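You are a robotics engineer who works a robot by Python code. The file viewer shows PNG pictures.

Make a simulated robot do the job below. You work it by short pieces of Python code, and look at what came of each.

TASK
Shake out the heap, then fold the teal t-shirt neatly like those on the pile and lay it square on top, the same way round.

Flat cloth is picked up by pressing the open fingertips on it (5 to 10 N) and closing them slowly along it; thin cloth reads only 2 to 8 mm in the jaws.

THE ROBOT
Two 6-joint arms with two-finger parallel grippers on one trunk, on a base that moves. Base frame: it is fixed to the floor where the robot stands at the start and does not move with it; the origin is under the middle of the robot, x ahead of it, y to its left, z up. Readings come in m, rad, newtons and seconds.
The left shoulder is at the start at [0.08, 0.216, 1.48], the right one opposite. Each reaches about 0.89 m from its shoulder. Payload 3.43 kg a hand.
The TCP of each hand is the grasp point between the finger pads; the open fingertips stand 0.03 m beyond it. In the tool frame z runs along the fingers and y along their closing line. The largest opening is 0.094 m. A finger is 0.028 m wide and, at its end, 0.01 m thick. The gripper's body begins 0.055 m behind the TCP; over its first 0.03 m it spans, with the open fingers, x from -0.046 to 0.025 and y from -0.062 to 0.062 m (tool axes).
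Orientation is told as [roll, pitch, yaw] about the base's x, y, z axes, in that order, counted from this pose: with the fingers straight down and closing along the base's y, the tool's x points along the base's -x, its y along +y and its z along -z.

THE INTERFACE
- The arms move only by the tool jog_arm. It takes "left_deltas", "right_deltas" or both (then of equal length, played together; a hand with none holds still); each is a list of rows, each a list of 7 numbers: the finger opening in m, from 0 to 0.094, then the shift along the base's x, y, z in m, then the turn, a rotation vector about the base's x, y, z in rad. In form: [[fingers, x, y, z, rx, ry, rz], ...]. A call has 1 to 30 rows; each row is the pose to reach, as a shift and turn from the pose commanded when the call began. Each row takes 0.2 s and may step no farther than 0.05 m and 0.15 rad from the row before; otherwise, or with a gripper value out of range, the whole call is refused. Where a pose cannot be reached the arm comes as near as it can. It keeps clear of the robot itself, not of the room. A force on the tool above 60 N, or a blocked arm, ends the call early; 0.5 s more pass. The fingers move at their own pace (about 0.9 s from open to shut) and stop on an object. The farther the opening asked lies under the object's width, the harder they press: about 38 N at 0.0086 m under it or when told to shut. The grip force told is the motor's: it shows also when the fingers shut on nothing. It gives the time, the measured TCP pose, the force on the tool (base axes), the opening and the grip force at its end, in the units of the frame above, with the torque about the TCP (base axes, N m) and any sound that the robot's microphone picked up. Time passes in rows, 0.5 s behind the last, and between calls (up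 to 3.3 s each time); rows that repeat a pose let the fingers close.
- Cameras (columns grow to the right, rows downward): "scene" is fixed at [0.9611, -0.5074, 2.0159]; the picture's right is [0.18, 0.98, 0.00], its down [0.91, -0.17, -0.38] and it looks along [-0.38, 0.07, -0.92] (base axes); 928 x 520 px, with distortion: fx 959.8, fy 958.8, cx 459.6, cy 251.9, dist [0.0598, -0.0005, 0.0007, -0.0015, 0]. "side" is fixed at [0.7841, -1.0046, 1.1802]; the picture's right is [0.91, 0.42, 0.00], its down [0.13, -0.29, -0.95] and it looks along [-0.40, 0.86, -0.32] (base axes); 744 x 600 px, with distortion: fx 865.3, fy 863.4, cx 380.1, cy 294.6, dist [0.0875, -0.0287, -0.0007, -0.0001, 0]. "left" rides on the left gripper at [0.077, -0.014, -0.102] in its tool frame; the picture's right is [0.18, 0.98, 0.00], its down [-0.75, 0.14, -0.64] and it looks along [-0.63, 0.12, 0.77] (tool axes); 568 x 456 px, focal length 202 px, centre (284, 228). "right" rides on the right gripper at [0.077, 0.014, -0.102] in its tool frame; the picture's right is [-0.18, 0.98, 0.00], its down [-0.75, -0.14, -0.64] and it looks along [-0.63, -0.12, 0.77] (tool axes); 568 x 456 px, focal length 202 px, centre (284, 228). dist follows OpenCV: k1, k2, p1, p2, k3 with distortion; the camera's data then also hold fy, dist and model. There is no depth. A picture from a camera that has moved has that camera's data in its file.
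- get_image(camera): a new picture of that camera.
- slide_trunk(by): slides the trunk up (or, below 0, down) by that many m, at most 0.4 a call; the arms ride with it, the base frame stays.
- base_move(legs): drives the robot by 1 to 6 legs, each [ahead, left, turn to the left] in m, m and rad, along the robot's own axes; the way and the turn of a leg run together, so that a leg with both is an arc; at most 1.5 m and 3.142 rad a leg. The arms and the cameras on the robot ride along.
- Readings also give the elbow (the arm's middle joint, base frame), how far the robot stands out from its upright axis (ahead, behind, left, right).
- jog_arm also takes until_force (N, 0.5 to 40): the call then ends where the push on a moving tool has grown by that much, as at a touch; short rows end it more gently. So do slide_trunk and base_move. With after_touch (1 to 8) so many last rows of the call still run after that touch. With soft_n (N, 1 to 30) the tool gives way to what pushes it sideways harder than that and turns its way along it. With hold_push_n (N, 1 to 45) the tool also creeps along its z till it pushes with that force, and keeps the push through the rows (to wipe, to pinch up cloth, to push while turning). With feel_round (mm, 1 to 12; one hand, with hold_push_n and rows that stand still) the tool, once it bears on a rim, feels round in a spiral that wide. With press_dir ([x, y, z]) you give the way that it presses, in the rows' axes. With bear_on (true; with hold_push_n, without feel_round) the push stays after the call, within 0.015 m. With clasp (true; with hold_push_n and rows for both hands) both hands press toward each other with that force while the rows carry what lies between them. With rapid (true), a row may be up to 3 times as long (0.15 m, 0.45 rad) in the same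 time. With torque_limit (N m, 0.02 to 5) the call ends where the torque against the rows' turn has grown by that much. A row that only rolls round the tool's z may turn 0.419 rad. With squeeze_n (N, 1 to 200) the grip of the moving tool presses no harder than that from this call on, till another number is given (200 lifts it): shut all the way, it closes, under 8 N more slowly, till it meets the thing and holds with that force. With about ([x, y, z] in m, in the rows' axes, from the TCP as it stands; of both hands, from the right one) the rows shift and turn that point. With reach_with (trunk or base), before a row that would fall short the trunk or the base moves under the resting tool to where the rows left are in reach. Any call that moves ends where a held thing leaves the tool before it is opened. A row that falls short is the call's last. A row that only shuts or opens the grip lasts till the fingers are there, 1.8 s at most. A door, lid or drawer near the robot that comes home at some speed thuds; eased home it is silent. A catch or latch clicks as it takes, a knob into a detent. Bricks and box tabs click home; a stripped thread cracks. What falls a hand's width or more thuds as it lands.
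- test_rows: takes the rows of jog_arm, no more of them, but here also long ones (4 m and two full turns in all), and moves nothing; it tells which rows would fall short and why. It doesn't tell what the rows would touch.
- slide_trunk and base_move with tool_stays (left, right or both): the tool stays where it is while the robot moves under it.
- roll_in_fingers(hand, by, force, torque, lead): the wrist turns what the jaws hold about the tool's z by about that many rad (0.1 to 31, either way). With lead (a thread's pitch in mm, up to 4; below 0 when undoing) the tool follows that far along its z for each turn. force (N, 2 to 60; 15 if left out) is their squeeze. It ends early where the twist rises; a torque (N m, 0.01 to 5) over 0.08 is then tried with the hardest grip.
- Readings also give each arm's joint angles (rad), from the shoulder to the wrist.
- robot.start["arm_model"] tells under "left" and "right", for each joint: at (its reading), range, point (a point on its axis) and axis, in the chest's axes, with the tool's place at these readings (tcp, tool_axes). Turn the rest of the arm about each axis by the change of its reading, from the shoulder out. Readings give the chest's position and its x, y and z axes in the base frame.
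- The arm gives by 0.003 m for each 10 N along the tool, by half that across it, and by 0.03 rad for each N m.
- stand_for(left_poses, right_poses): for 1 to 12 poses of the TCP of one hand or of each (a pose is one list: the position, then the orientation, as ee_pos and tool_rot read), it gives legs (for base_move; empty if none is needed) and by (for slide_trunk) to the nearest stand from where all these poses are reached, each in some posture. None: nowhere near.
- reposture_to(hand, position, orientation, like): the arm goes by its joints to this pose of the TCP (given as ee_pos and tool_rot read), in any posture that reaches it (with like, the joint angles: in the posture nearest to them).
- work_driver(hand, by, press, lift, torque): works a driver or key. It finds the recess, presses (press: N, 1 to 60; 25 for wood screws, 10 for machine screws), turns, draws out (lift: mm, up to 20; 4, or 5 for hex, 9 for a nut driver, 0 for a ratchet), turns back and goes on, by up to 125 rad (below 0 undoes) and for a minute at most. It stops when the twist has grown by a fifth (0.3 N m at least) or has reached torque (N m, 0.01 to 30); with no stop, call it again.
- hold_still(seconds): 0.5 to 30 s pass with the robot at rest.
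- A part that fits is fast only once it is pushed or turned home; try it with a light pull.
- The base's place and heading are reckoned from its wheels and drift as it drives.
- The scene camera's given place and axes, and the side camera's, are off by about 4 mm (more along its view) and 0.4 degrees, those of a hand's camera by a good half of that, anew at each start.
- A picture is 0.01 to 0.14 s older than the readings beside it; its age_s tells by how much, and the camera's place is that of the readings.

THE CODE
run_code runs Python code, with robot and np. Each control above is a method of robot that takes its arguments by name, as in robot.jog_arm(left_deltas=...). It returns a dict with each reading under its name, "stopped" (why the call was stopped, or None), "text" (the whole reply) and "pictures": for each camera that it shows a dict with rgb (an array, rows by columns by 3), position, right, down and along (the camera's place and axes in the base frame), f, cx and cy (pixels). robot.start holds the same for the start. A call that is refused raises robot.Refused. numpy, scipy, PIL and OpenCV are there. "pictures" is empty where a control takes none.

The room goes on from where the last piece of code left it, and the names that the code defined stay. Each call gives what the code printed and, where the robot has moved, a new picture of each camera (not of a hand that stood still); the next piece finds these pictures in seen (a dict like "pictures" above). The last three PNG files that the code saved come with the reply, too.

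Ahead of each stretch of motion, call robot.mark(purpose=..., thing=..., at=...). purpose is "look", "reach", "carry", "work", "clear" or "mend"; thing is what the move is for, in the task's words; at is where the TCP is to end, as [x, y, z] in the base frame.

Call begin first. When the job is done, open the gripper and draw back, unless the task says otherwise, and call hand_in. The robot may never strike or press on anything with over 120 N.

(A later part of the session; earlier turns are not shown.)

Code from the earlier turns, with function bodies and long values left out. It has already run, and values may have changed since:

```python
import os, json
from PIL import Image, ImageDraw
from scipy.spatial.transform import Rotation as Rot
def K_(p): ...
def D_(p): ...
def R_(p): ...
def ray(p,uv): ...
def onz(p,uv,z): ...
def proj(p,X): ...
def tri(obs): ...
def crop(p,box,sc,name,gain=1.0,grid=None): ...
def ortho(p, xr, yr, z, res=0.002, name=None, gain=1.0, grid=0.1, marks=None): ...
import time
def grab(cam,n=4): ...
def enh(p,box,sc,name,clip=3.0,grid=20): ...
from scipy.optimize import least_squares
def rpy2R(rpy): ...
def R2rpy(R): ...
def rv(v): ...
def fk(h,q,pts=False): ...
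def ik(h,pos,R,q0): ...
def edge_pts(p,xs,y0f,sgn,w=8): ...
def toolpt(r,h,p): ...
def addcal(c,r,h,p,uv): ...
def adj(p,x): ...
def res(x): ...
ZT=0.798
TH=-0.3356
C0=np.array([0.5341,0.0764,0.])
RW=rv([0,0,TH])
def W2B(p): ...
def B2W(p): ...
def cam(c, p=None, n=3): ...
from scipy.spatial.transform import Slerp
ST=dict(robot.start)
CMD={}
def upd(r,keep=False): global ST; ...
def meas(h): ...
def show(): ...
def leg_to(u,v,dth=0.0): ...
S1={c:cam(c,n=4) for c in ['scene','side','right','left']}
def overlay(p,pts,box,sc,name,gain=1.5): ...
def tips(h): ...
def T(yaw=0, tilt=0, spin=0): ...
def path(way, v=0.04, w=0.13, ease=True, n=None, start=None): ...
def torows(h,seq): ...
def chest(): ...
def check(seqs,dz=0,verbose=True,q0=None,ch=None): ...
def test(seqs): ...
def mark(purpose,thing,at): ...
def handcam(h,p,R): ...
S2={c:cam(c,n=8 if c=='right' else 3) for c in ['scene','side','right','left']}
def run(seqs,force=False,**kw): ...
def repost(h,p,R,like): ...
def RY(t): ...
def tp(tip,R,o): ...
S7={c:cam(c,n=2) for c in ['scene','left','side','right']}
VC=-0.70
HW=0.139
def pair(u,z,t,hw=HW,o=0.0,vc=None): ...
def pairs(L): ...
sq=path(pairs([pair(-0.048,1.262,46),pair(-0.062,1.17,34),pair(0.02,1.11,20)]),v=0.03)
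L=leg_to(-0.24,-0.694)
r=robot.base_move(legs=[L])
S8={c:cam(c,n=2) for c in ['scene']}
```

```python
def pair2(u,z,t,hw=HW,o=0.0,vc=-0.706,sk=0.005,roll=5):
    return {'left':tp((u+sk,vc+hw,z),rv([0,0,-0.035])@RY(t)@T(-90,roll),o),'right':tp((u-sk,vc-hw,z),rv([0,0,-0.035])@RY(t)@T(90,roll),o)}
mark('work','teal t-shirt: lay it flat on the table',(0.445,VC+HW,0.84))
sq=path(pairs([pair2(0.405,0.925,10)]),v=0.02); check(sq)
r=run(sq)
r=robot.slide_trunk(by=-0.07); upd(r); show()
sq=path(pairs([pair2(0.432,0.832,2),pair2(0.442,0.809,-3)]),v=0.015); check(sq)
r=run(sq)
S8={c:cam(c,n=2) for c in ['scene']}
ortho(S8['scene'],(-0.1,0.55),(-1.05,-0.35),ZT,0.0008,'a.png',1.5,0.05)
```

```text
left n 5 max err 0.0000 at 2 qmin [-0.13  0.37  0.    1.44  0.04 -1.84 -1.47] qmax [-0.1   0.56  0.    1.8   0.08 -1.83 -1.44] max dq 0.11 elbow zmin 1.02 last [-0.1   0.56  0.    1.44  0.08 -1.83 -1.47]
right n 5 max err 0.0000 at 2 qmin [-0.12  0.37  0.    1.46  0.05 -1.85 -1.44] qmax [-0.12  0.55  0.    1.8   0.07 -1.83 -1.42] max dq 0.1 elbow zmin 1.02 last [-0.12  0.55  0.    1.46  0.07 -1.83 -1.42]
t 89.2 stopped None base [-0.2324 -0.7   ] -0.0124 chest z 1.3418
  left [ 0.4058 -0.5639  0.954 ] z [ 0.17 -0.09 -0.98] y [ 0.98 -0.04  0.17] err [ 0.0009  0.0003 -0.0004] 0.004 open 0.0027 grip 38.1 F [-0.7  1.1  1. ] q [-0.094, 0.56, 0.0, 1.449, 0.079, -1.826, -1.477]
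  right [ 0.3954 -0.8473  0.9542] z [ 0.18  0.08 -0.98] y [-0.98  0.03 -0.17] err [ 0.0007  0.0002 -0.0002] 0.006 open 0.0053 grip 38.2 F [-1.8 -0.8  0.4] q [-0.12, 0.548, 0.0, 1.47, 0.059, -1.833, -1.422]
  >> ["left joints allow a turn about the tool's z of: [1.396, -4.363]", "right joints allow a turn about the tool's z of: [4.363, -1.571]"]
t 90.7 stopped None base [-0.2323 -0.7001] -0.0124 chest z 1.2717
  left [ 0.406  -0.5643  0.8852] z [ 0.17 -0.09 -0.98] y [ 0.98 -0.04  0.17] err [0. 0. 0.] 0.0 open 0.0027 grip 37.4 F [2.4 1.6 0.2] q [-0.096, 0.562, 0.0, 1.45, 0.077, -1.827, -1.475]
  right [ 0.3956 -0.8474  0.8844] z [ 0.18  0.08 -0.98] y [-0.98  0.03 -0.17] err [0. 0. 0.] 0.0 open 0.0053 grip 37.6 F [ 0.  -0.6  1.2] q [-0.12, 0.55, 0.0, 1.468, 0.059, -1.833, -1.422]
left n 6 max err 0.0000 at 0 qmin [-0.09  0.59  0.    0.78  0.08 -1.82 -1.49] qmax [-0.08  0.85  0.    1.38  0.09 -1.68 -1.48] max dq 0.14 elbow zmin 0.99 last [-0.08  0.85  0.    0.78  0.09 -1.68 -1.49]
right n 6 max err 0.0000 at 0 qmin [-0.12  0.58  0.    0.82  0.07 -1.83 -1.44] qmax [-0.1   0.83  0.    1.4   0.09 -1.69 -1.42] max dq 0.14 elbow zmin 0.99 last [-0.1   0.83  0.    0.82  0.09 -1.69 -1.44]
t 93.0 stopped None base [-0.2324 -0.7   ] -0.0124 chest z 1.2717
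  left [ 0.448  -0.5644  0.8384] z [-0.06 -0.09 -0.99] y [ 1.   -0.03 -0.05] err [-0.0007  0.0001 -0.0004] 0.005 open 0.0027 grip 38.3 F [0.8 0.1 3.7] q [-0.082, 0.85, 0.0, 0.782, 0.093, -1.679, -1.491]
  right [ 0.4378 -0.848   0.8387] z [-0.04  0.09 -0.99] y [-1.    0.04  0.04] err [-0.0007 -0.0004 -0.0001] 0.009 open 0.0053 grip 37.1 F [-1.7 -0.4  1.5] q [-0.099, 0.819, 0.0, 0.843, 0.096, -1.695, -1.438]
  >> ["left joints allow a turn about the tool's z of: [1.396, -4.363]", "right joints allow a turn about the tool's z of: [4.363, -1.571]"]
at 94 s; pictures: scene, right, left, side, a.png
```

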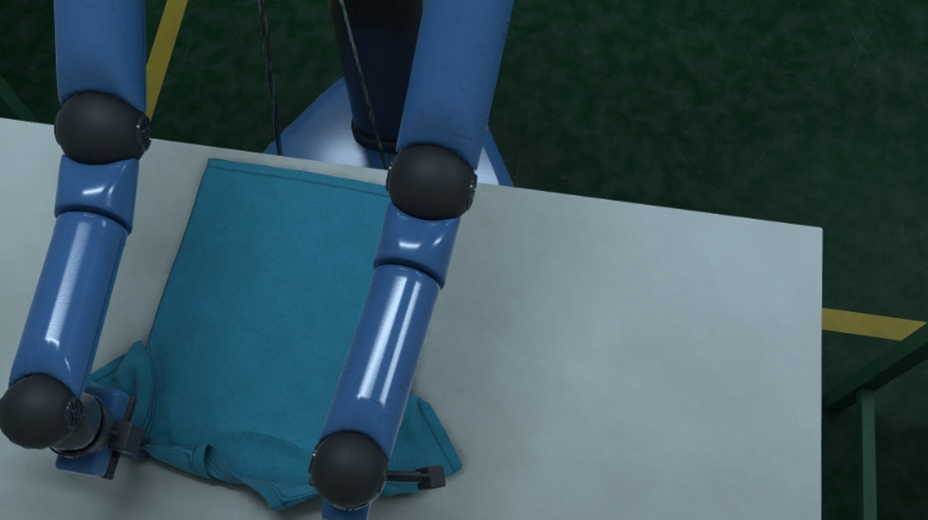

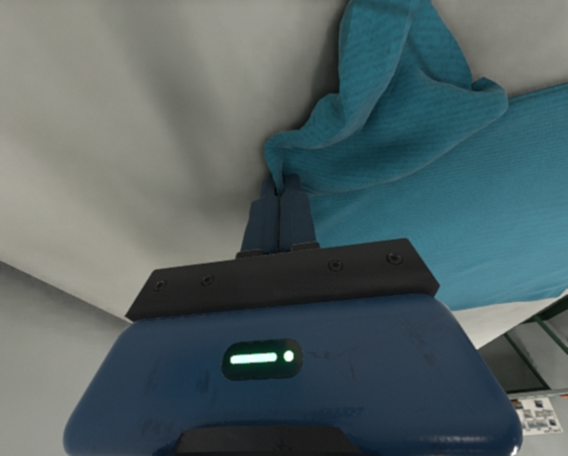

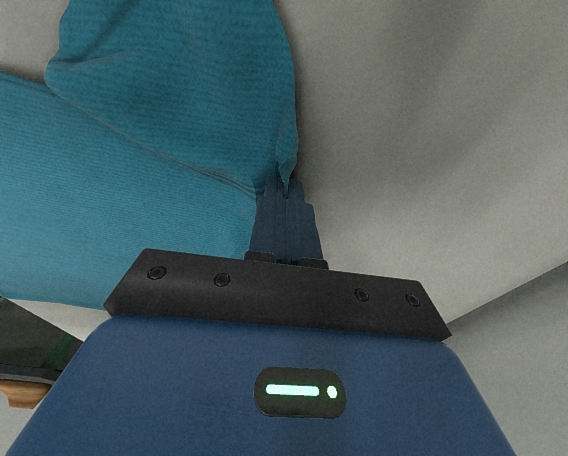

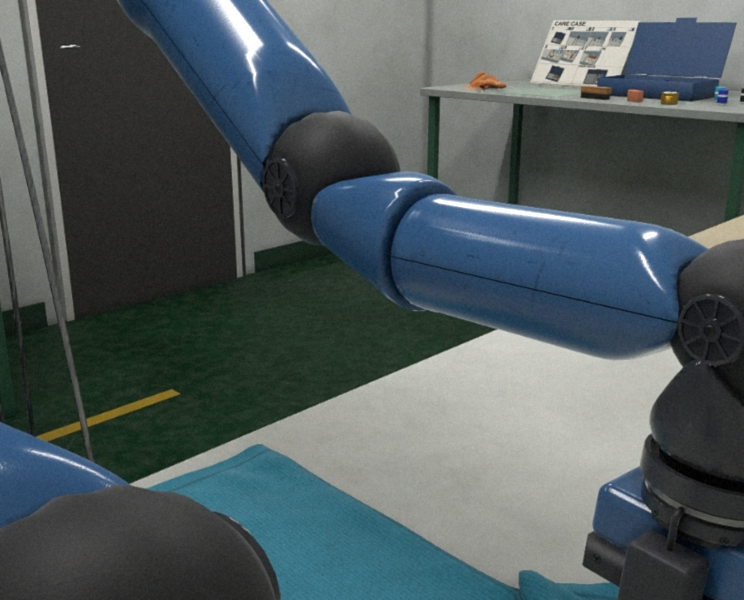

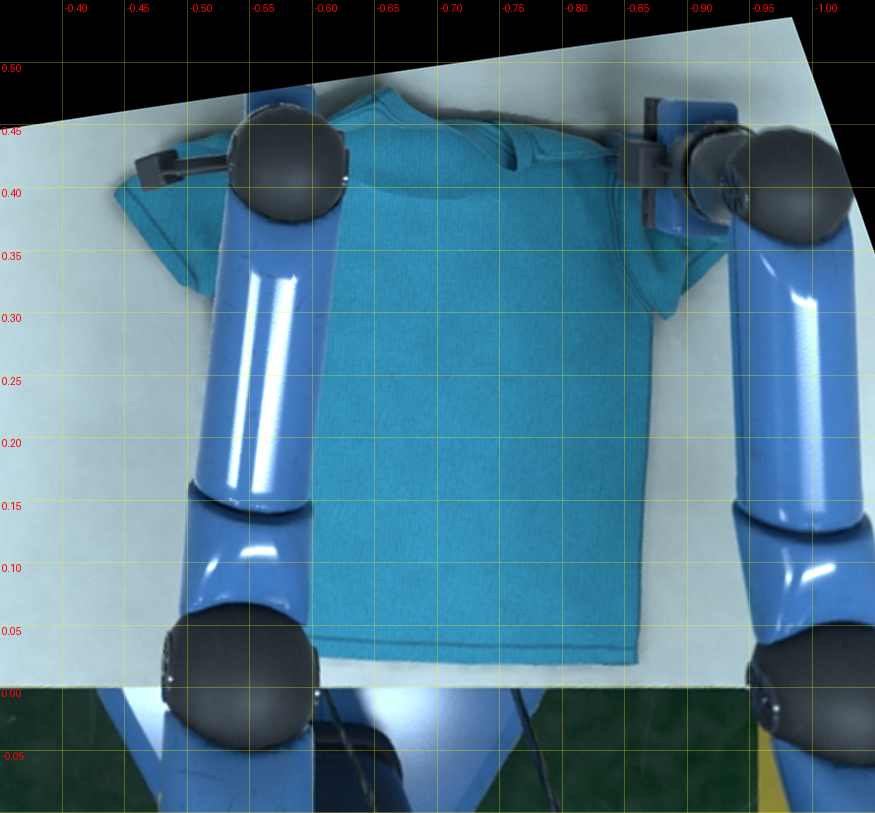

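```python
def RX(t): return rv([np.radians(t),0,0])
def RZ(t): return rv([0,0,np.radians(t)])
def segd(a,b,c,d):
    s=np.linspace(0,1,12)[:,None]; P=a+(b-a)*s; Q=c+(d-c)*s
    return np.min(np.linalg.norm(P[:,None]-Q[None],axis=2))
def caps(h,q,cp,cR):
    p,R,P=fk(h,q,True); W=lambda x:cp+cR@x; sg=-1 if h=='left' else 1
    return [(W(P[1]),W(P[3]),.058),(W(P[3]),W(P[5]),.05),(W(P[5]),W(p-.11*R[:,2]),.045),(W(p+R@[0,-.04,-.075]),W(p+R@[0,.04,-.075]),.035),(W(p-.05*R[:,2]),W(p+.02*R[:,2]),.022),(W(p+R@[.03,0,-.13]),W(p+R@[.085,sg*.014,-.11]),.025)]
QN={'left':[0,.5,0,1.3,0,-1.5,0],'right':[0,.5,0,1.3,0,-1.5,0]}
def evalplan(seqs,bu,bv,hd,cz,verbose=False):
    cp=np.array([bu,bv,cz]); cR=RZ(hd); Q={}; err=0; mg=9
    for h,seq in seqs.items():
        q=np.array(QN[h],float); Q[h]=[]
        for p,R,o in seq:
            q,e=ik(h,cR.T@(p-cp),cR.T@R,q); Q[h].append(q); err=max(err,e)
            mg=min(mg,(q[3]-0.5)*.5,2.566-q[3],2.007-abs(q[5]),2.9-abs(q[6]),abs(q[5])-0.3)
    cl=9; tb=9; bd=9
    for i in range(len(Q['left'])):
        A=caps('left',Q['left'][i],cp,cR); B=caps('right',Q['right'][i],cp,cR)
        cl=min(cl,min(segd(a[0],a[1],b[0],b[1])-a[2]-b[2] for a in A for b in B))
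        for c in A[1:]+B[1:]:
            bd=min(bd,segd(c[0],c[1],cp*[1,1,0]+[0,0,.7],cp)-c[2]-0.10)
        tb=min(tb,min(min(c[0][2],c[1][2])-c[2]-ZT for c in (A[1],A[3],A[5],B[1],B[3],B[5])))
    if verbose:
        for h in Q: print(h,np.array(Q[h]).round(2))
    return round(err,4),round(mg,2),round(cl,3),round(bd,3),round(tb,3)
def arc(p0,p1,hgt,R0_,R1_,n=5):
    out=[]; S=Slerp([0,1],Rot.from_matrix([R0_,R1_]))
    for s in np.linspace(0,1,n):
        a=np.pi*s; p=np.array(p0)+(np.array(p1)-p0)*(1-np.cos(a))/2+[0,0,hgt*np.sin(a)]; out.append(tp(p,S(s).as_matrix(),0))
    return out
def sidefold(tf,tn,roll=35):
    far=arc((0.385,-0.94,.802),(0.385,-0.665,.812),0.115,T(0,tf),RX(-roll)@T(0,tf)); near=arc((0.04,-0.845,.802),(0.04,-0.73,.812),0.05,T(0,tn),RX(-roll)@T(0,tn))
    return far,near
t0=time.time()
for tf,tn in ((20,10),(32,15)):
    far,near=sidefold(tf,tn)
    for b in [(-0.233,-0.70,0,1.27),(-0.233,-0.70,-20,1.27),(-0.233,-0.70,-35,1.30),(-0.233,-0.70,-35,1.36)]:
        print('cross',tf,tn,b,evalplan({'left':far,'right':near},*b))
    for b in [(-0.233,-0.70,0,1.27),(-0.25,-0.9,0,1.27),(-0.25,-0.9,25,1.3),(-0.25,-0.95,35,1.33)]:
        print('same',tf,tn,b,evalplan({'right':far,'left':near},*b))
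print(time.time()-t0)
```

```text
cross 20 10 (-0.233, -0.7, 0, 1.27) (0.0923, np.float64(-0.14), np.float64(0.036), np.float64(0.027), np.float64(-0.009))
cross 20 10 (-0.233, -0.7, -20, 1.27) (0.0716, np.float64(-0.0), np.float64(-0.011), np.float64(-0.009), np.float64(0.002))
cross 20 10 (-0.233, -0.7, -35, 1.3) (0.0338, np.float64(-0.0), np.float64(-0.066), np.float64(-0.043), np.float64(0.026))
cross 20 10 (-0.233, -0.7, -35, 1.36) (0.0, np.float64(0.02), np.float64(-0.074), np.float64(-0.045), np.float64(0.037))
same 20 10 (-0.233, -0.7, 0, 1.27) (0.0, np.float64(0.03), np.float64(-0.048), np.float64(0.008), np.float64(0.037))
same 20 10 (-0.25, -0.9, 0, 1.27) (0.094, np.float64(-0.14), np.float64(0.068), np.float64(0.014), np.float64(0.041))
same 20 10 (-0.25, -0.9, 25, 1.3) (0.0316, np.float64(-0.14), np.float64(0.054), np.float64(0.033), np.float64(0.041))
same 20 10 (-0.25, -0.95, 35, 1.33) (0.0432, np.float64(-0.14), np.float64(0.079), np.float64(0.037), np.float64(0.041))
cross 32 15 (-0.233, -0.7, 0, 1.27) (0.0799, np.float64(-0.0), np.float64(0.037), np.float64(0.02), np.float64(-0.002))
cross 32 15 (-0.233, -0.7, -20, 1.27) (0.0558, np.float64(-0.0), np.float64(-0.006), np.float64(-0.016), np.float64(0.01))
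cross 32 15 (-0.233, -0.7, -35, 1.3) (0.0176, np.float64(-0.0), np.float64(-0.06), np.float64(-0.05), np.float64(0.029))
cross 32 15 (-0.233, -0.7, -35, 1.36) (0.0, np.float64(0.08), np.float64(-0.067), np.float64(-0.051), np.float64(0.029))
same 32 15 (-0.233, -0.7, 0, 1.27) (0.0, np.float64(0.06), np.float64(-0.039), np.float64(-0.0), np.float64(0.029))
same 32 15 (-0.25, -0.9, 0, 1.27) (0.0712, np.float64(-0.14), np.float64(0.06), np.float64(0.004), np.float64(0.039))
same 32 15 (-0.25, -0.9, 25, 1.3) (0.0117, np.float64(-0.14), np.float64(0.052), np.float64(0.027), np.float64(0.035))
same 32 15 (-0.25, -0.95, 35, 1.33) (0.0254, np.float64(-0.14), np.float64(0.074), np.float64(0.034), np.float64(0.039))
1.9336128234863281
at 94 s; pictures: none, as the robot has not moved
```

```python
def sidefold(side,tf,tn,roll=10,sf=0,sn=0,tf2=None,tn2=None):
    s=-1 if side=='R' else 1
    tf2=tf if tf2 is None else tf2; tn2=tn if tn2 is None else tn2
    far=arc((0.385,-0.703+s*0.237,.802),(0.385,-0.703-s*0.038,.812),0.11,T(0,tf,sf),RX(s*roll)@T(0,tf2,sf),4)
    near=arc((0.06,-0.688+s*0.157,.802),(0.06,-0.688+s*0.042,.812),0.05,T(0,tn,sn),RX(s*roll)@T(0,tn2,sn),4)
    return far,near
def score(r): return min(r[1]/2,r[2]-0.01,r[3]-0.0,r[4])-r[0]*3
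rng=np.random.default_rng(0)
def search(f,x0,sig,lo,hi,n=250):
    x=np.array(x0,float); b,info=f(x); sig=np.array(sig,float)
    for i in range(n):
        y=np.clip(x+rng.normal(size=len(x))*sig*rng.choice([.2,.5,1])*(rng.random(len(x))<.6),lo,hi); s,inf=f(y)
        if s>b: x,b,info=y,s,inf
    return x.round(3),round(b,3),[[float(t) for t in i] for i in info]
def f_both(x):
    r=[]
    for side,(tf,tn) in (('R',x[4:6]),('L',x[6:8])):
        far,near=sidefold(side,tf,tn); r.append(evalplan({'left':far,'right':near},*x[:4]))
    return min(score(i) for i in r),r
t0=time.time()
print('both',search(f_both,[-0.22,-0.42,-50,1.33,15,10,5,10],[.03,.05,10,.03,6,6,6,6],[-.4,-.8,-90,1.15,0,-10,-10,-10],[-.19,-.1,0,1.5,30,30,30,30],200),time.time()-t0)
def mk(side,farh):
    def f(x):
        far,near=sidefold(side,x[4],x[5]); r=evalplan({farh:far,('left' if farh=='right' else 'right'):near},*x[:4]); return score(r),[r]
    return f
lo=[-.45,-1.05,-90,1.15,0,-10]; hi=[-.19,-.1,90,1.5,28,28]; sg=[.03,.05,10,.03,6,6]
print('R same',search(mk('R','right'),[-0.25,-0.88,25,1.3,15,10],sg,lo,hi,150),time.time()-t0)
print('R cross',search(mk('R','left'),[-0.25,-0.62,-30,1.33,20,10],sg,lo,hi,150),time.time()-t0)
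```

```text
both (array([ -0.206,  -0.49 , -52.569,   1.324,  13.388,  15.563,  24.219,   2.397]), np.float64(-0.015), [[0.0, 0.03, 0.121, 0.047, 0.07], [0.0, 0.01, -0.0, -0.015, 0.065]]) 48.47026705741882
R same (array([-0.209, -0.895, 15.092,  1.347, 25.68 ,  4.9  ]), np.float64(0.044), [[0.0, 0.1, 0.056, 0.044, 0.064]]) 60.48726177215576
R cross (array([ -0.223,  -0.585, -32.216,   1.323,  25.557,  10.64 ]), np.float64(0.04), [[0.0, 0.08, 0.075, 0.04, 0.064]]) 74.9822940826416
at 94 s; pictures: none, as the robot has not moved
```

```python
t0=time.time()
for x0 in ([-0.21,-0.53,-28,1.32,25,10,10,10],[-0.24,-0.50,-35,1.28,25,10,15,10]):
    print('both',search(f_both,x0,[.02,.03,6,.03,6,6,6,6],[-.4,-.8,-90,1.15,0,-10,-10,-10],[-.19,-.1,0,1.5,30,30,30,30],220),time.time()-t0)
print('L same',search(mk('L','left'),[-0.21,-0.50,-15,1.33,22,8],sg,lo,hi,120),time.time()-t0)
```

```text
both (array([ -0.203,  -0.564, -35.712,   1.365,  28.099,   9.641,   4.469,   9.919]), np.float64(-0.025), [[0.0, -0.04, 0.079, 0.041, 0.062], [0.0003, -0.0, -0.014, -0.024, 0.072]]) 45.78442716598511
both (array([ -0.239,  -0.563, -38.413,   1.35 ,  29.744,   2.23 ,  29.415,  13.09 ]), np.float64(-0.022), [[0.0, -0.02, 0.04, 0.044, 0.058], [0.0, 0.28, -0.011, -0.022, 0.059]]) 97.52308917045593
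L same (array([ -0.197,  -0.493, -15.   ,   1.328,  22.   ,   6.53 ]), np.float64(0.034), [[0.0, 0.08, 0.052, 0.034, 0.066]]) 108.2535834312439
at 94 s; pictures: none, as the robot has not moved
```

```python
sq=path(pairs([pair2(0.452,0.809,1,o=0.026),pair2(0.478,0.814,12,o=0.034),pair2(0.485,0.835,16,o=0.034)]),v=0.012)
cur={h:(CMD[h][0],CMD[h][1],0.02) for h in CMD}
sq={h:[cur[h]]+[(p,R,max(o,0.02)) for p,R,o in sq[h]] for h in sq}
check(sq)
mark('clear','teal t-shirt',sq['left'][-1][0])
r=run(sq)
r=robot.slide_trunk(by=0.06); upd(r); show()
sq=path({'left':[tp((0.42,-0.50,0.93),T(-45,20),0.034),tp((0.35,-0.42,0.92),T(12,22),0.034)],
         'right':[tp((0.30,-0.82,0.94),T(60,18),0.034),tp((0.07,-0.72,0.90),T(15,22),0.034)]})
check(sq); test(sq)
```

```text
left n 7 max err 0.0000 at 3 qmin [-0.08  0.71  0.    0.78  0.07 -1.67 -1.51] qmax [-0.08  0.85  0.    1.09  0.09 -1.51 -1.49] max dq 0.08 elbow zmin 1.02 last [-0.08  0.71  0.    1.09  0.07 -1.52 -1.51]
right n 7 max err 0.0000 at 2 qmin [-0.11  0.7   0.    0.82  0.05 -1.69 -1.45] qmax [-0.1   0.83  0.    1.12  0.09 -1.52 -1.44] max dq 0.07 elbow zmin 1.02 last [-0.11  0.7   0.    1.12  0.05 -1.53 -1.45]
t 101.3 stopped None base [-0.2324 -0.7   ] -0.0124 chest z 1.2717
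  left [ 0.4808 -0.5634  0.8631] z [ 0.27 -0.09 -0.96] y [ 0.96 -0.03  0.27] err [-0.0011  0.0007 -0.0006] 0.006 open 0.0334 grip 0.0 F [ 2.   2.2 -0.2] q [-0.084, 0.71, 0.0, 1.1, 0.066, -1.527, -1.504]
  right [ 0.4728 -0.8476  0.8628] z [ 0.27  0.08 -0.96] y [-0.96  0.04 -0.27] err [ 0.0011 -0.0002 -0.0009] 0.01 open 0.0334 grip 0.0 F [-1.4 -1.3  0.8] q [-0.106, 0.705, 0.0, 1.107, 0.059, -1.529, -1.45]
  >> ["left joints allow a turn about the tool's z of: [1.396, -4.363]", "right joints allow a turn about the tool's z of: [4.363, -1.571]"]
t 102.6 stopped None base [-0.2324 -0.7   ] -0.0124 chest z 1.3313
  left [ 0.4808 -0.5634  0.9222] z [ 0.27 -0.09 -0.96] y [ 0.96 -0.03  0.27] err [0. 0. 0.] 0.0 open 0.0334 grip 0.0 F [0.9 1.2 0.4] q [-0.084, 0.71, 0.0, 1.098, 0.066, -1.525, -1.504]
  right [ 0.4727 -0.8475  0.9222] z [ 0.27  0.08 -0.96] y [-0.96  0.04 -0.27] err [0. 0. 0.] 0.0 open 0.0334 grip 0.0 F [ 1.  -1.9  0.5] q [-0.106, 0.703, 0.0, 1.108, 0.059, -1.529, -1.45]
left n 16 max err 0.0000 at 12 qmin [-0.07  0.28  0.    1.14 -0.04 -1.8  -1.45] qmax [ 0.13  0.69  0.    1.88  0.26 -1.56  0.08] max dq 0.11 elbow zmin 0.99 last [ 0.13  0.28  0.    1.88 -0.04 -1.77  0.08]
right n 16 max err 0.0044 at 7 qmin [-0.89 -0.26  0.    1.19 -0.22 -2.01 -1.41] qmax [-0.1   0.67  0.    2.43  0.28 -1.59  0.51] max dq 0.21 elbow zmin 0.97 last [-0.89 -0.26  0.    2.42 -0.22 -1.83  0.51]
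right hand would fall short: row 8 (row 8: joint 5 at its end (1 is at the shoulder); short by 0.01 m and 0.035 rad; another posture of the arm reaches the last pose; with reach_with the robot looks for a place from which the rows are in reach)
at 103 s; pictures: scene, right, left, side
```

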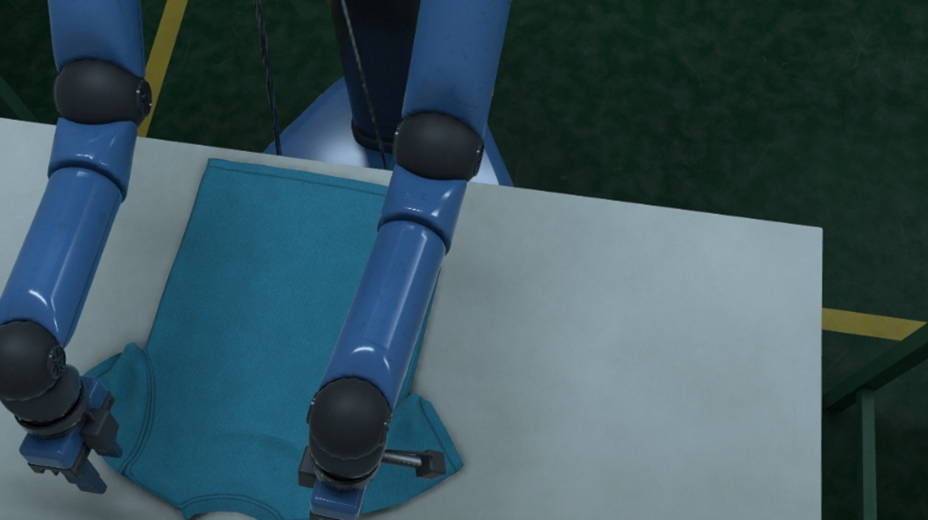

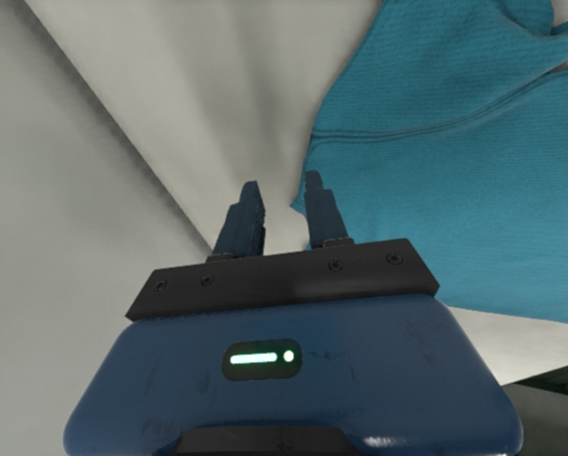

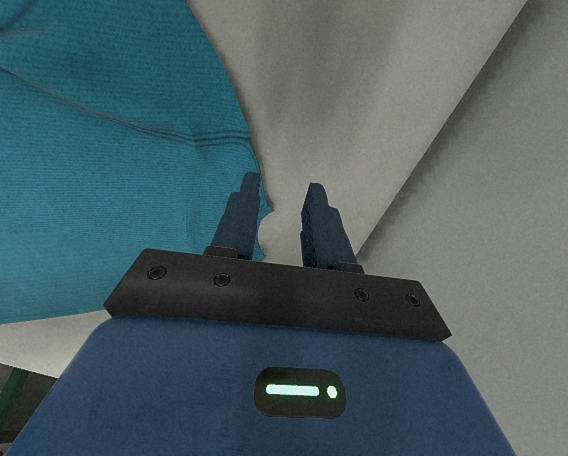

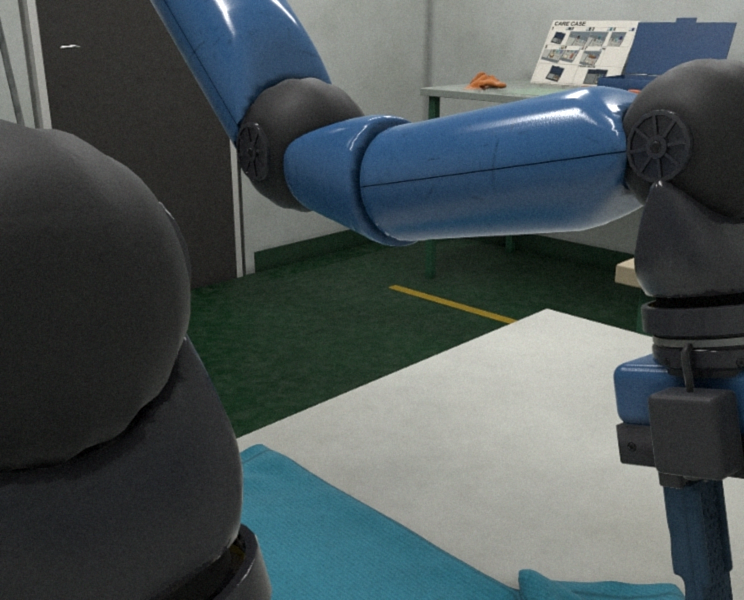

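```python
S9={c:cam(c,n=3) for c in ['scene','left','right','side']}; ST9=dict(ST)
sq=path({'left':[tp((0.42,-0.50,0.91),T(-45,20),0.034),tp((0.34,-0.42,0.91),T(12,22),0.034)],
         'right':[tp((0.30,-0.82,0.90),T(55,21),0.034),tp((0.07,-0.72,0.885),T(15,18),0.034)]})
check(sq); test(sq)
mark('reach','left sleeve and hem corner of the teal t-shirt',sq['left'][-1][0])
r=run(sq)
S10={c:cam(c,n=3) for c in ['scene','left','right','side']}; ST10=dict(ST)
ortho(S10['scene'],(-0.05,0.55),(-1.02,-0.38),ZT+0.003,0.0007,'a.png',1.5,0.05)
ortho(S9['left'],(0.25,0.6),(-0.85,-0.4),ZT+0.003,0.0007,'b.png',1.4,0.05)
ortho(S9['right'],(0.25,0.6),(-1.0,-0.55),ZT+0.003,0.0007,'c.png',1.2,0.05)
```

```text
left n 16 max err 0.0000 at 13 qmin [-0.07  0.24  0.    1.13 -0.04 -1.76 -1.45] qmax [ 0.13  0.69  0.    1.9   0.26 -1.55  0.08] max dq 0.11 elbow zmin 0.99 last [ 0.13  0.24  0.    1.9  -0.04 -1.76  0.08]
right n 16 max err 0.0000 at 4 qmin [-0.85 -0.24  0.    1.18 -0.18 -1.87 -1.4 ] qmax [-0.08  0.66  0.    2.37  0.29 -1.57  0.5 ] max dq 0.2 elbow zmin 0.97 last [-0.85 -0.24  0.    2.37 -0.18 -1.86  0.5 ]
every row is in reach
t 106.3 stopped None base [-0.2324 -0.7   ] -0.0124 chest z 1.3312
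  left [ 0.3291 -0.4231  0.9386] z [ 0.37  0.08 -0.93] y [-0.21  0.98  0.  ] err [ 0.0001 -0.0008  0.0008] 0.003 open 0.0334 grip 0.1 F [ 1.6 -0.3  1. ] q [0.129, 0.241, 0.0, 1.901, -0.04, -1.759, 0.086]
  right [ 0.0612 -0.7227  0.9146] z [ 0.3   0.08 -0.95] y [-0.26  0.97 -0.  ] err [ 0.0002 -0.0003  0.0011] 0.005 open 0.0334 grip 0.0 F [-0.4 -1.8 -0.6] q [-0.853, -0.232, 0.0, 2.372, -0.182, -1.871, 0.494]
  >> ["left joints allow a turn about the tool's z of: [2.967, -2.793]", "right joints allow a turn about the tool's z of: [2.443, -3.491]"]
at 106 s; pictures: scene, right, left, side, a.png, b.png, c.png
```

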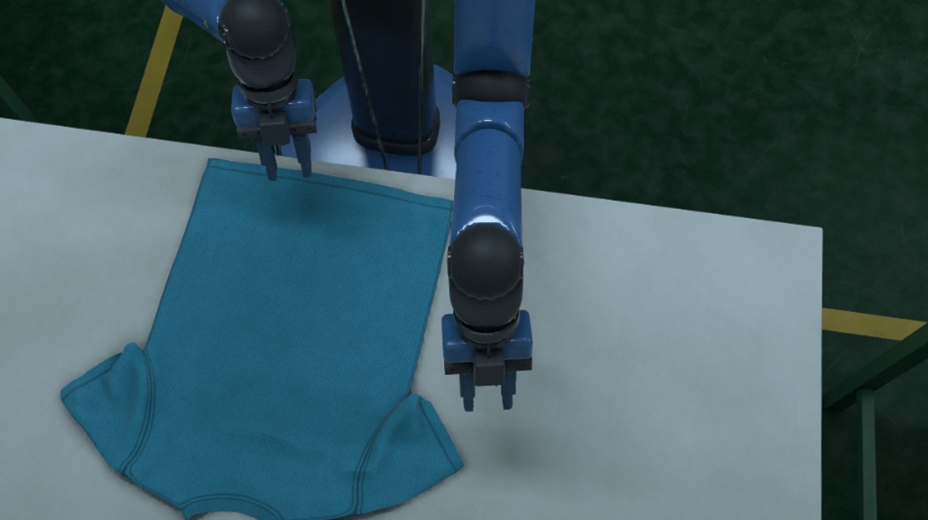

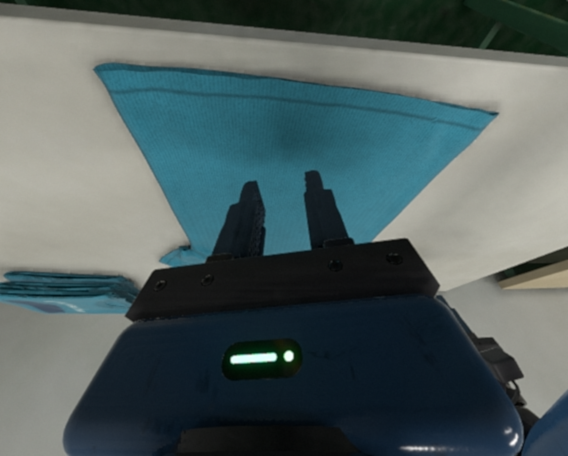

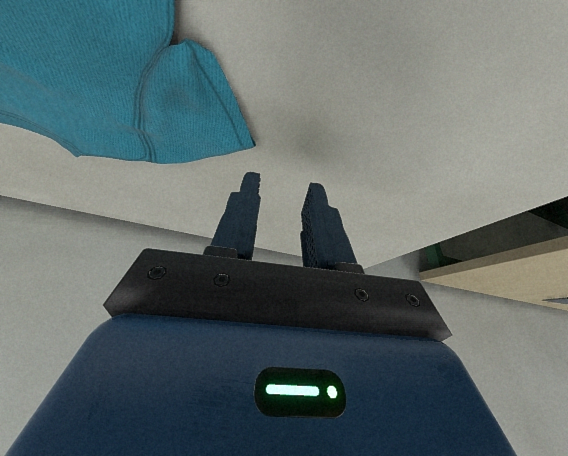

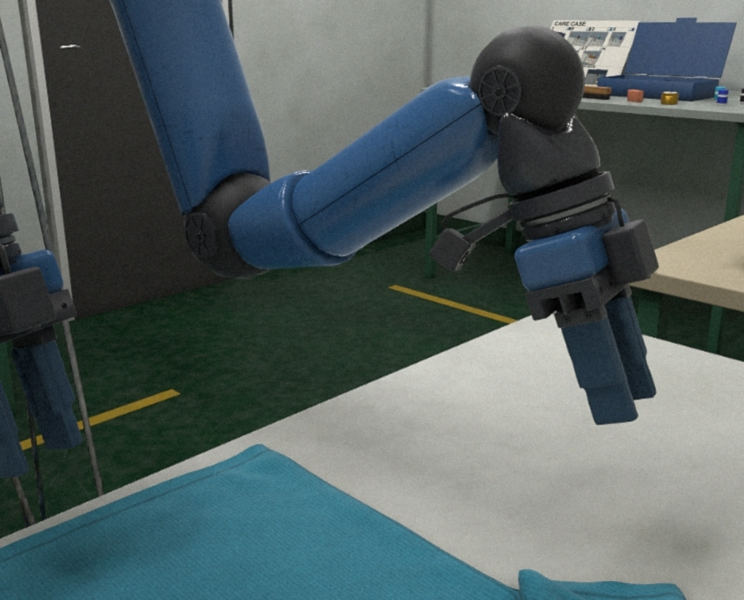

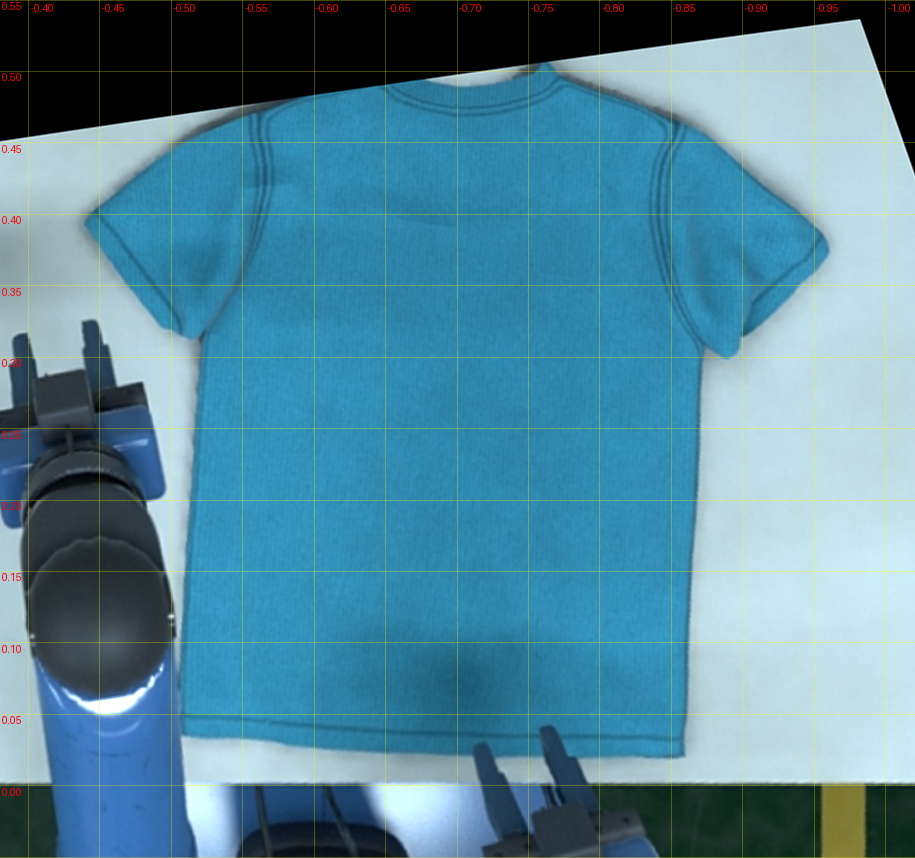

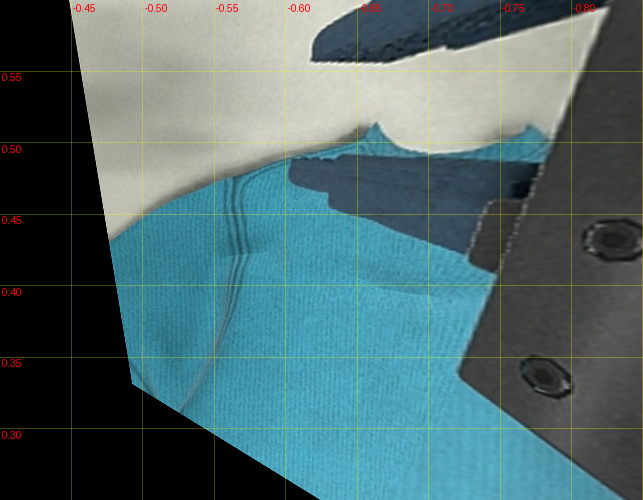

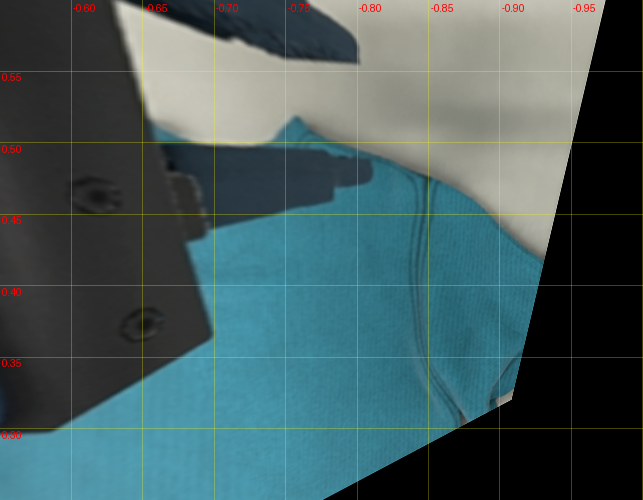

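```python
enh(S7['scene'],(260,220,470,310),5,'a.png',3.0,10)
enh(S10['right'],(0,255,150,325),7,'b.png',2.0,10)
def onu(p,uv,u):
    d=ray(p,uv); o=p['position']; return o+d*((u-o[0])/d[:,0])[:,None]
for u in (0.27,0.285,0.30): print(u,onu(S7['side'],[(401,42),(577,30)],u))
for z in (0.84,0.847,0.854):
    Wp=onz(S2['right'],[(240.5,189.5),(279,224),(255,184),(290.5,219.5),(332,132.5),(227.5,186),(276,228),(350,205),(353.5,144.5)],z)
    print(z,'patch width',np.linalg.norm(Wp[0]-Wp[1]).round(4),np.linalg.norm(Wp[2]-Wp[3]).round(4),'len',np.linalg.norm(Wp[4]-Wp[5]).round(4),'wid',np.linalg.norm(Wp[5]-Wp[6]).round(4),np.linalg.norm(Wp[4]-Wp[7]).round(4))
def ztip(h): return min(t[2] for t in tips(h))
overlay(S10['scene'],tips('left'),(440,360,540,430),8,'c1.png',1.8); overlay(S10['scene'],tips('right'),(240,130,340,200),8,'c2.png',1.8)
Image.fromarray(np.vstack([np.array(Image.open('c1.png')),np.array(Image.open('c2.png'))])).save('c.png'); os.remove('c1.png'); os.remove('c2.png')
```

```text
0.27 [[ 0.27   -0.5858  1.1597]
 [ 0.27   -0.4139  1.1621]]
0.285 [[ 0.285  -0.6021  1.1605]
 [ 0.285  -0.438   1.1628]]
0.3 [[ 0.3    -0.6183  1.1614]
 [ 0.3    -0.4622  1.1635]]
0.84 patch width 0.1606 0.1556 len 0.2154 wid 0.1958 0.2097
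0.847 patch width 0.1566 0.1517 len 0.21 wid 0.1909 0.2045
0.854 patch width 0.1526 0.1478 len 0.2046 wid 0.186 0.1992
at 106 s; pictures: a.png, b.png, c.png
```

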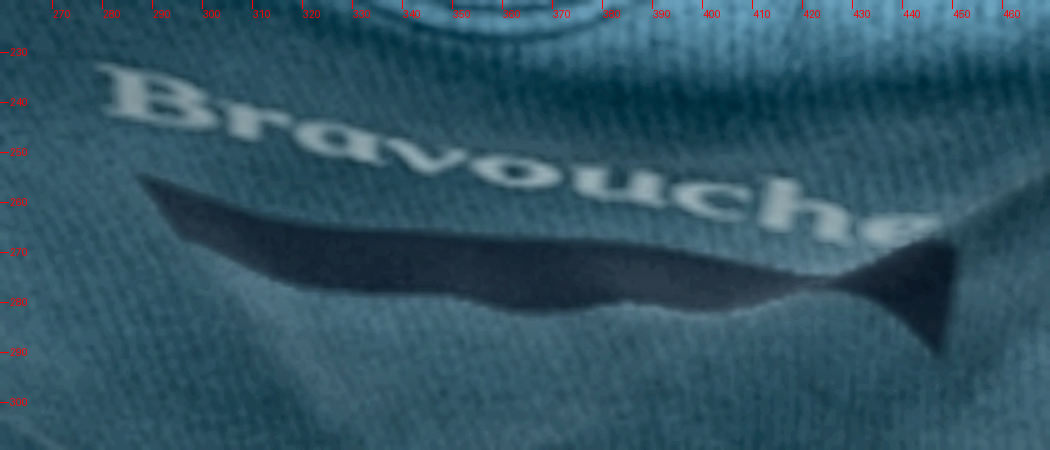

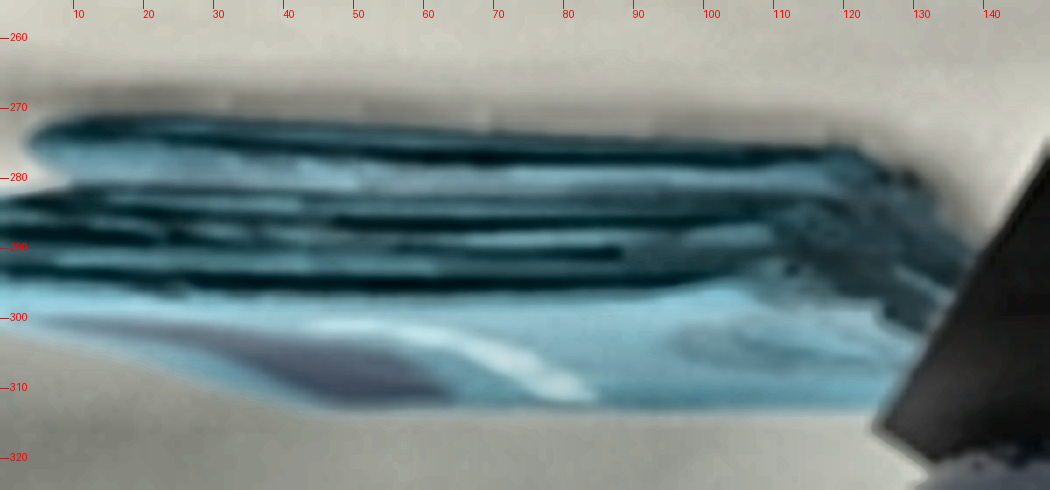

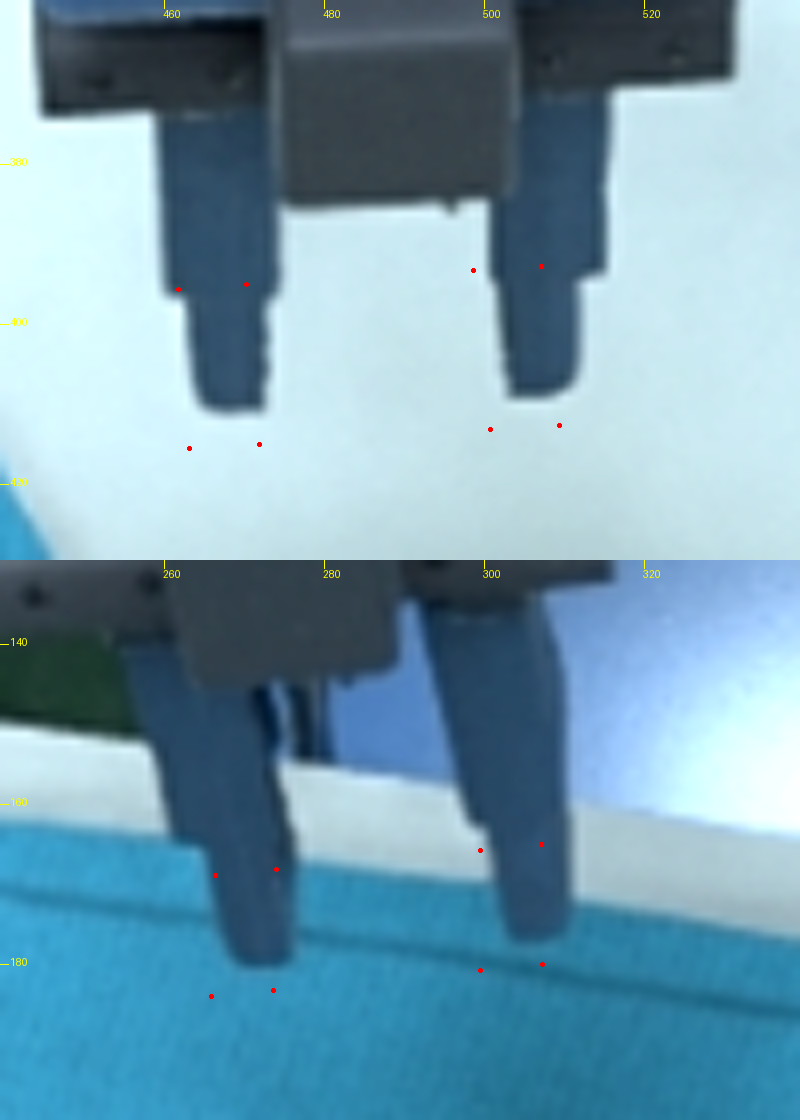

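```python
a=tri([(S7['scene'],(296,267)),(S7['side'],(401,42))]); b=tri([(S7['scene'],(447,291)),(S7['side'],(577,30))]); print(a,b,np.linalg.norm(a[0]-b[0]))
FIX={c:{k:v for k,v in S10[c].items() if k!='rgb'} for c in ('scene','side')}
def cam(c,p=None,n=3):
    if p is None: p=grab(c,n)
    if c in FIX: return {**FIX[c],'rgb':p['rgb']}
    q=dict(p); q['position']=B2W(q['position'])
    for k in ('right','down','along'): q[k]=np.array(q[k])@RW
    return q
def shiftframe(d):
    # true table pose = Rz(d[2]) about the base, then + d[:2]
    global C0,TH,RW
    b=B2W(np.r_[ST['robot x, y, heading'][:2],0]); bB=W2B(b); old={h:(W2B(CMD[h][0]),RW@CMD[h][1],CMD[h][2]) for h in CMD}
    TH=TH-d[2]; RW=rv([0,0,TH]); C0=bB-RW@(b+[d[0],d[1],0])
    for h in old: CMD[h]=(B2W(old[h][0]),RW.T@old[h][1],old[h][2])
def fitdrift(obs,apply=True):
    # obs: (camera, point in the present table frame, pixel)
    b=B2W(np.r_[ST['robot x, y, heading'][:2],0])
    def f(d): return np.concatenate([proj(p,rv([0,0,d[2]])@(X-b)+b+[d[0],d[1],0])-uv for p,X,uv in obs]+[[d[2]/0.006]])
    s=least_squares(f,np.zeros(3)); print('drift',s.x,'res',s.fun.round(1))
    if apply: shiftframe(s.x)
def tipf(h,sg,x=-0.014,t=0.005):
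    p,R=meas(h); return p+R@np.array([x,sg*(ST[h+'_opening']/2+t),.03])
sc=S10['scene']
fitdrift([(sc,tipf('left',-1),(468.3,410.8)),(sc,tipf('left',1),(507,408.8)),(sc,tipf('right',-1),(272,180.3)),(sc,tipf('right',1),(306.5,177.2))])
show()
LM=onz(sc,[(451,201),(209,158),(411,393),(146,348),(464,465),(60,394),(357,514),(122,473)],ZT+0.004); print(LM)
L2=cam('left'); R2_=cam('right')
print('hand cams',onz(L2,[(255.5,146.5)],ZT+0.004),onz(R2_,[(498,114),(94,69)],ZT+0.003))
```

```text
(array([ 0.2954, -0.614 ,  1.1613]), [0.0005, 0.0005]) (array([ 0.3009, -0.4675,  1.1643]), [0.0021, 0.0021]) 0.14668348580325452
drift [-0.0056  0.0025 -0.0023] res [ 0.9  0.4 -0.3  0.1  0.1 -0.3 -0.8 -0.4 -0.4]
t 106.3 stopped None base [-0.238  -0.6975] -0.0147 chest z 1.3312
  left [ 0.3241 -0.4219  0.9386] z [ 0.37  0.08 -0.93] y [-0.21  0.98  0.  ] err [ 0.0001 -0.0008  0.0008] 0.003 open 0.0334 grip 0.1 F [ 1.6 -0.3  1. ] q [0.129, 0.241, 0.0, 1.901, -0.04, -1.759, 0.086]
  right [ 0.0556 -0.7208  0.9146] z [ 0.3   0.07 -0.95] y [-0.26  0.97 -0.  ] err [ 0.0002 -0.0003  0.0011] 0.005 open 0.0334 grip 0.0 F [-0.4 -1.8 -0.6] q [-0.853, -0.232, 0.0, 2.372, -0.182, -1.871, 0.494]
  >> ["left joints allow a turn about the tool's z of: [2.967, -2.793]", "right joints allow a turn about the tool's z of: [2.443, -3.491]"]
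[[ 0.0372 -0.5091  0.802 ]
 [ 0.0214 -0.8573  0.802 ]
 [ 0.3141 -0.5184  0.802 ]
 [ 0.3049 -0.8688  0.802 ]
 [ 0.3943 -0.4377  0.802 ]
 [ 0.3791 -0.9588  0.802 ]
 [ 0.4715 -0.5581  0.802 ]
 [ 0.4641 -0.8535  0.802 ]]
hand cams [[ 0.3963 -0.4406  0.802 ]] [[ 0.0393 -0.5082  0.801 ]
 [ 0.0257 -0.8595  0.801 ]]
at 106 s; pictures: none, as the robot has not moved
```

```python
SO=np.array([0.029,-0.683,0.]); SA=-0.050; RS=rv([0,0,SA])
def sp(s,t,z): return SO+RS@np.array([s,t,0.])+[0,0,z]
def st(p): return (np.array(p)-SO)@RS
print(st(LM).round(4))
def SR(roll,tilt,spin=0): return RS@RX(roll)@T(0,tilt,spin)   # roll>0: fingers point to the left (+t)
def foldL(tf,tf2,tn,tn2,rn,n=5,rf=8):
    far=arc(sp(0.353,0.222,.803),sp(0.353,-0.02,.814),0.10,SR(0,tf),SR(rf,tf2),n)
    near=arc(sp(0.028,0.136,.803),sp(0.028,0.064,.814),0.035,SR(0,tn),SR(rn,tn2),n)
    return far,near
def fL(x):
    far,near=foldL(*x[4:9]); r=evalplan({'left':far,'right':near},*x[:4]); return min(score(r),0.035)-0.0004*(abs(x[4])+abs(x[6]))-0.0002*abs(x[5]-x[4])+0.0002*x[8],[r]
print(search(fL,[-0.2,-0.493,-15,1.331,10,22,5,5,30],[.02,.03,6,0,4,4,4,4,6],[-.4,-.8,-90,1.331,0,0,-5,-5,15],[-.195,-.1,0,1.331,30,30,30,30,40],300))
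```

```text
[[-0.0006  0.1741  0.802 ]
 [ 0.0011 -0.1744  0.802 ]
 [ 0.2765  0.1787  0.802 ]
 [ 0.2848 -0.1718  0.802 ]
 [ 0.3525  0.2633  0.802 ]
 [ 0.3634 -0.2579  0.802 ]
 [ 0.4357  0.1469  0.802 ]
 [ 0.4431 -0.1485  0.802 ]]
(array([-0.201, -0.524, -8.895,  1.331,  0.   , 10.184, -0.013, -0.954, 40.   ]), np.float64(0.041), [[0.0, 0.07, 0.063, 0.047, 0.036]])
at 106 s; pictures: none, as the robot has not moved
```

```python
def plane(p,a,b):
    d=ray(p,[a,b]); n=np.cross(d[0],d[1]); n/=np.linalg.norm(n); return n,n@p['position']
A=[plane(S1['scene'],*l) for l in [((364,0),(370,166)),((472,0),(491,183)),((533,0),(514,186))]]
B=[plane(S1['side'],*l) for l in [((120,0),(207,450)),((20,30),(165,465)),((77,0),(110,480)),((75,330),(125,480))]]
for i,a in enumerate(A):
    for j,b in enumerate(B):
        print(i,j,[ (np.linalg.solve([a[0],b[0],[0,0,1]],[a[1],b[1],z])-[-0.2963,-0.5497,0])[:2].round(3).tolist() for z in (0.25,0.77,1.2)])
```

```text
0 0 [[0.535, -0.07], [0.409, -0.059], [0.306, -0.049]]
0 1 [[0.598, -0.056], [0.373, -0.067], [0.186, -0.075]]
0 2 [[0.309, -0.12], [0.286, -0.086], [0.267, -0.057]]
0 3 [[0.549, -0.067], [0.318, -0.079], [0.126, -0.088]]
1 0 [[0.219, 0.115], [0.191, 0.069], [0.168, 0.032]]
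1 1 [[0.219, 0.115], [0.113, 0.051], [0.025, -0.002]]
1 2 [[-0.026, 0.058], [0.054, 0.037], [0.12, 0.02]]
1 3 [[0.14, 0.097], [0.038, 0.034], [-0.047, -0.019]]
2 0 [[0.204, 0.124], [0.109, 0.118], [0.03, 0.113]]
2 1 [[0.202, 0.123], [-0.023, 0.113], [-0.209, 0.104]]
2 2 [[-0.126, 0.111], [-0.084, 0.111], [-0.048, 0.11]]
2 3 [[0.084, 0.119], [-0.149, 0.108], [-0.341, 0.099]]
at 106 s; pictures: none, as the robot has not moved
```

```python
mark('reach','left sleeve and hem corner of the teal t-shirt',sp(0.353,0.236,0.85))
L=leg_to(-0.207,-0.524,np.radians(-9)); print(L)
r=robot.base_move(legs=[L]); upd(r); show()
Rf=SR(0,0); Rn=SR(0,0)
sq=path({'left':[tp(sp(0.353,0.236,0.822),Rf,0.036)],'right':[tp(sp(0.028,0.149,0.822),Rn,0.034)]},v=0.035)
check(sq); test(sq)
r=run(sq)
S11={c:cam(c,n=3) for c in ['scene','left','right','side']}
ortho(S11['left'],(0.30,0.46),(-0.56,-0.38),ZT+0.004,0.00025,'a.png',1.3,0.02,marks=tips('left'))
ortho(S11['right'],(-0.02,0.14),(-0.62,-0.44),ZT+0.004,0.00025,'b.png',1.3,0.02,marks=tips('right'))
```

```text
[0.01604451247588172, 0.17569006151891214, -0.14241374504260285]
t 108.4 stopped None base [-0.212 -0.527] -0.1597 chest z 1.3312
  left [ 0.3893 -0.332   0.9386] z [ 0.37  0.02 -0.93] y [-0.07  1.    0.  ] err [0. 0. 0.] 0.0 open 0.0334 grip 0.1 F [ 3.4  0.1 -0.7] q [0.131, 0.241, 0.0, 1.901, -0.038, -1.761, 0.084]
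  right [ 0.0811 -0.5903  0.9143] z [ 0.31  0.03 -0.95] y [-0.12  0.99 -0.  ] err [0. 0. 0.] 0.0 open 0.0334 grip 0.0 F [ 0.5 -0.7  0.1] q [-0.852, -0.234, 0.0, 2.372, -0.178, -1.869, 0.492]
left n 7 max err 0.0000 at 5 qmin [-0.12  0.25  0.    1.34 -0.05 -1.81  0.1 ] qmax [ 0.1   0.45  0.    1.86 -0.   -1.77  0.23] max dq 0.11 elbow zmin 0.99 last [-0.12  0.45  0.    1.34 -0.   -1.8   0.23]
right n 7 max err 0.0000 at 5 qmin [-0.91 -0.22  0.    2.05 -0.17 -1.97  0.52] qmax [-0.86 -0.08  0.    2.34  0.   -1.89  0.8 ] max dq 0.06 elbow zmin 0.97 last [-0.91 -0.08  0.    2.05  0.   -1.97  0.8 ]
every row is in reach
t 110.5 stopped None base [-0.2121 -0.5273] -0.1597 chest z 1.3312
  left [ 0.393  -0.4655  0.8524] z [ 0.  0. -1.] y [0.05 1.   0.  ] err [-0.0004 -0.0005  0.0004] 0.004 open 0.0365 grip 0.0 F [ 2.3 -1.6  0. ] q [-0.117, 0.456, 0.0, 1.344, -0.002, -1.799, 0.234]
  right [ 0.0644 -0.536   0.8524] z [-0. -0. -1.] y [ 0.05  1.   -0.  ] err [-0.     -0.0004  0.0004] 0.004 open 0.0334 grip 0.1 F [-0.2 -0.9  1.6] q [-0.911, -0.077, 0.0, 2.049, -0.002, -1.976, 0.794]
  >> ["left joints allow a turn about the tool's z of: [3.142, -2.618]", "right joints allow a turn about the tool's z of: [2.094, -3.665]"]
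at 110 s; pictures: scene, right, left, side, a.png, b.png
```

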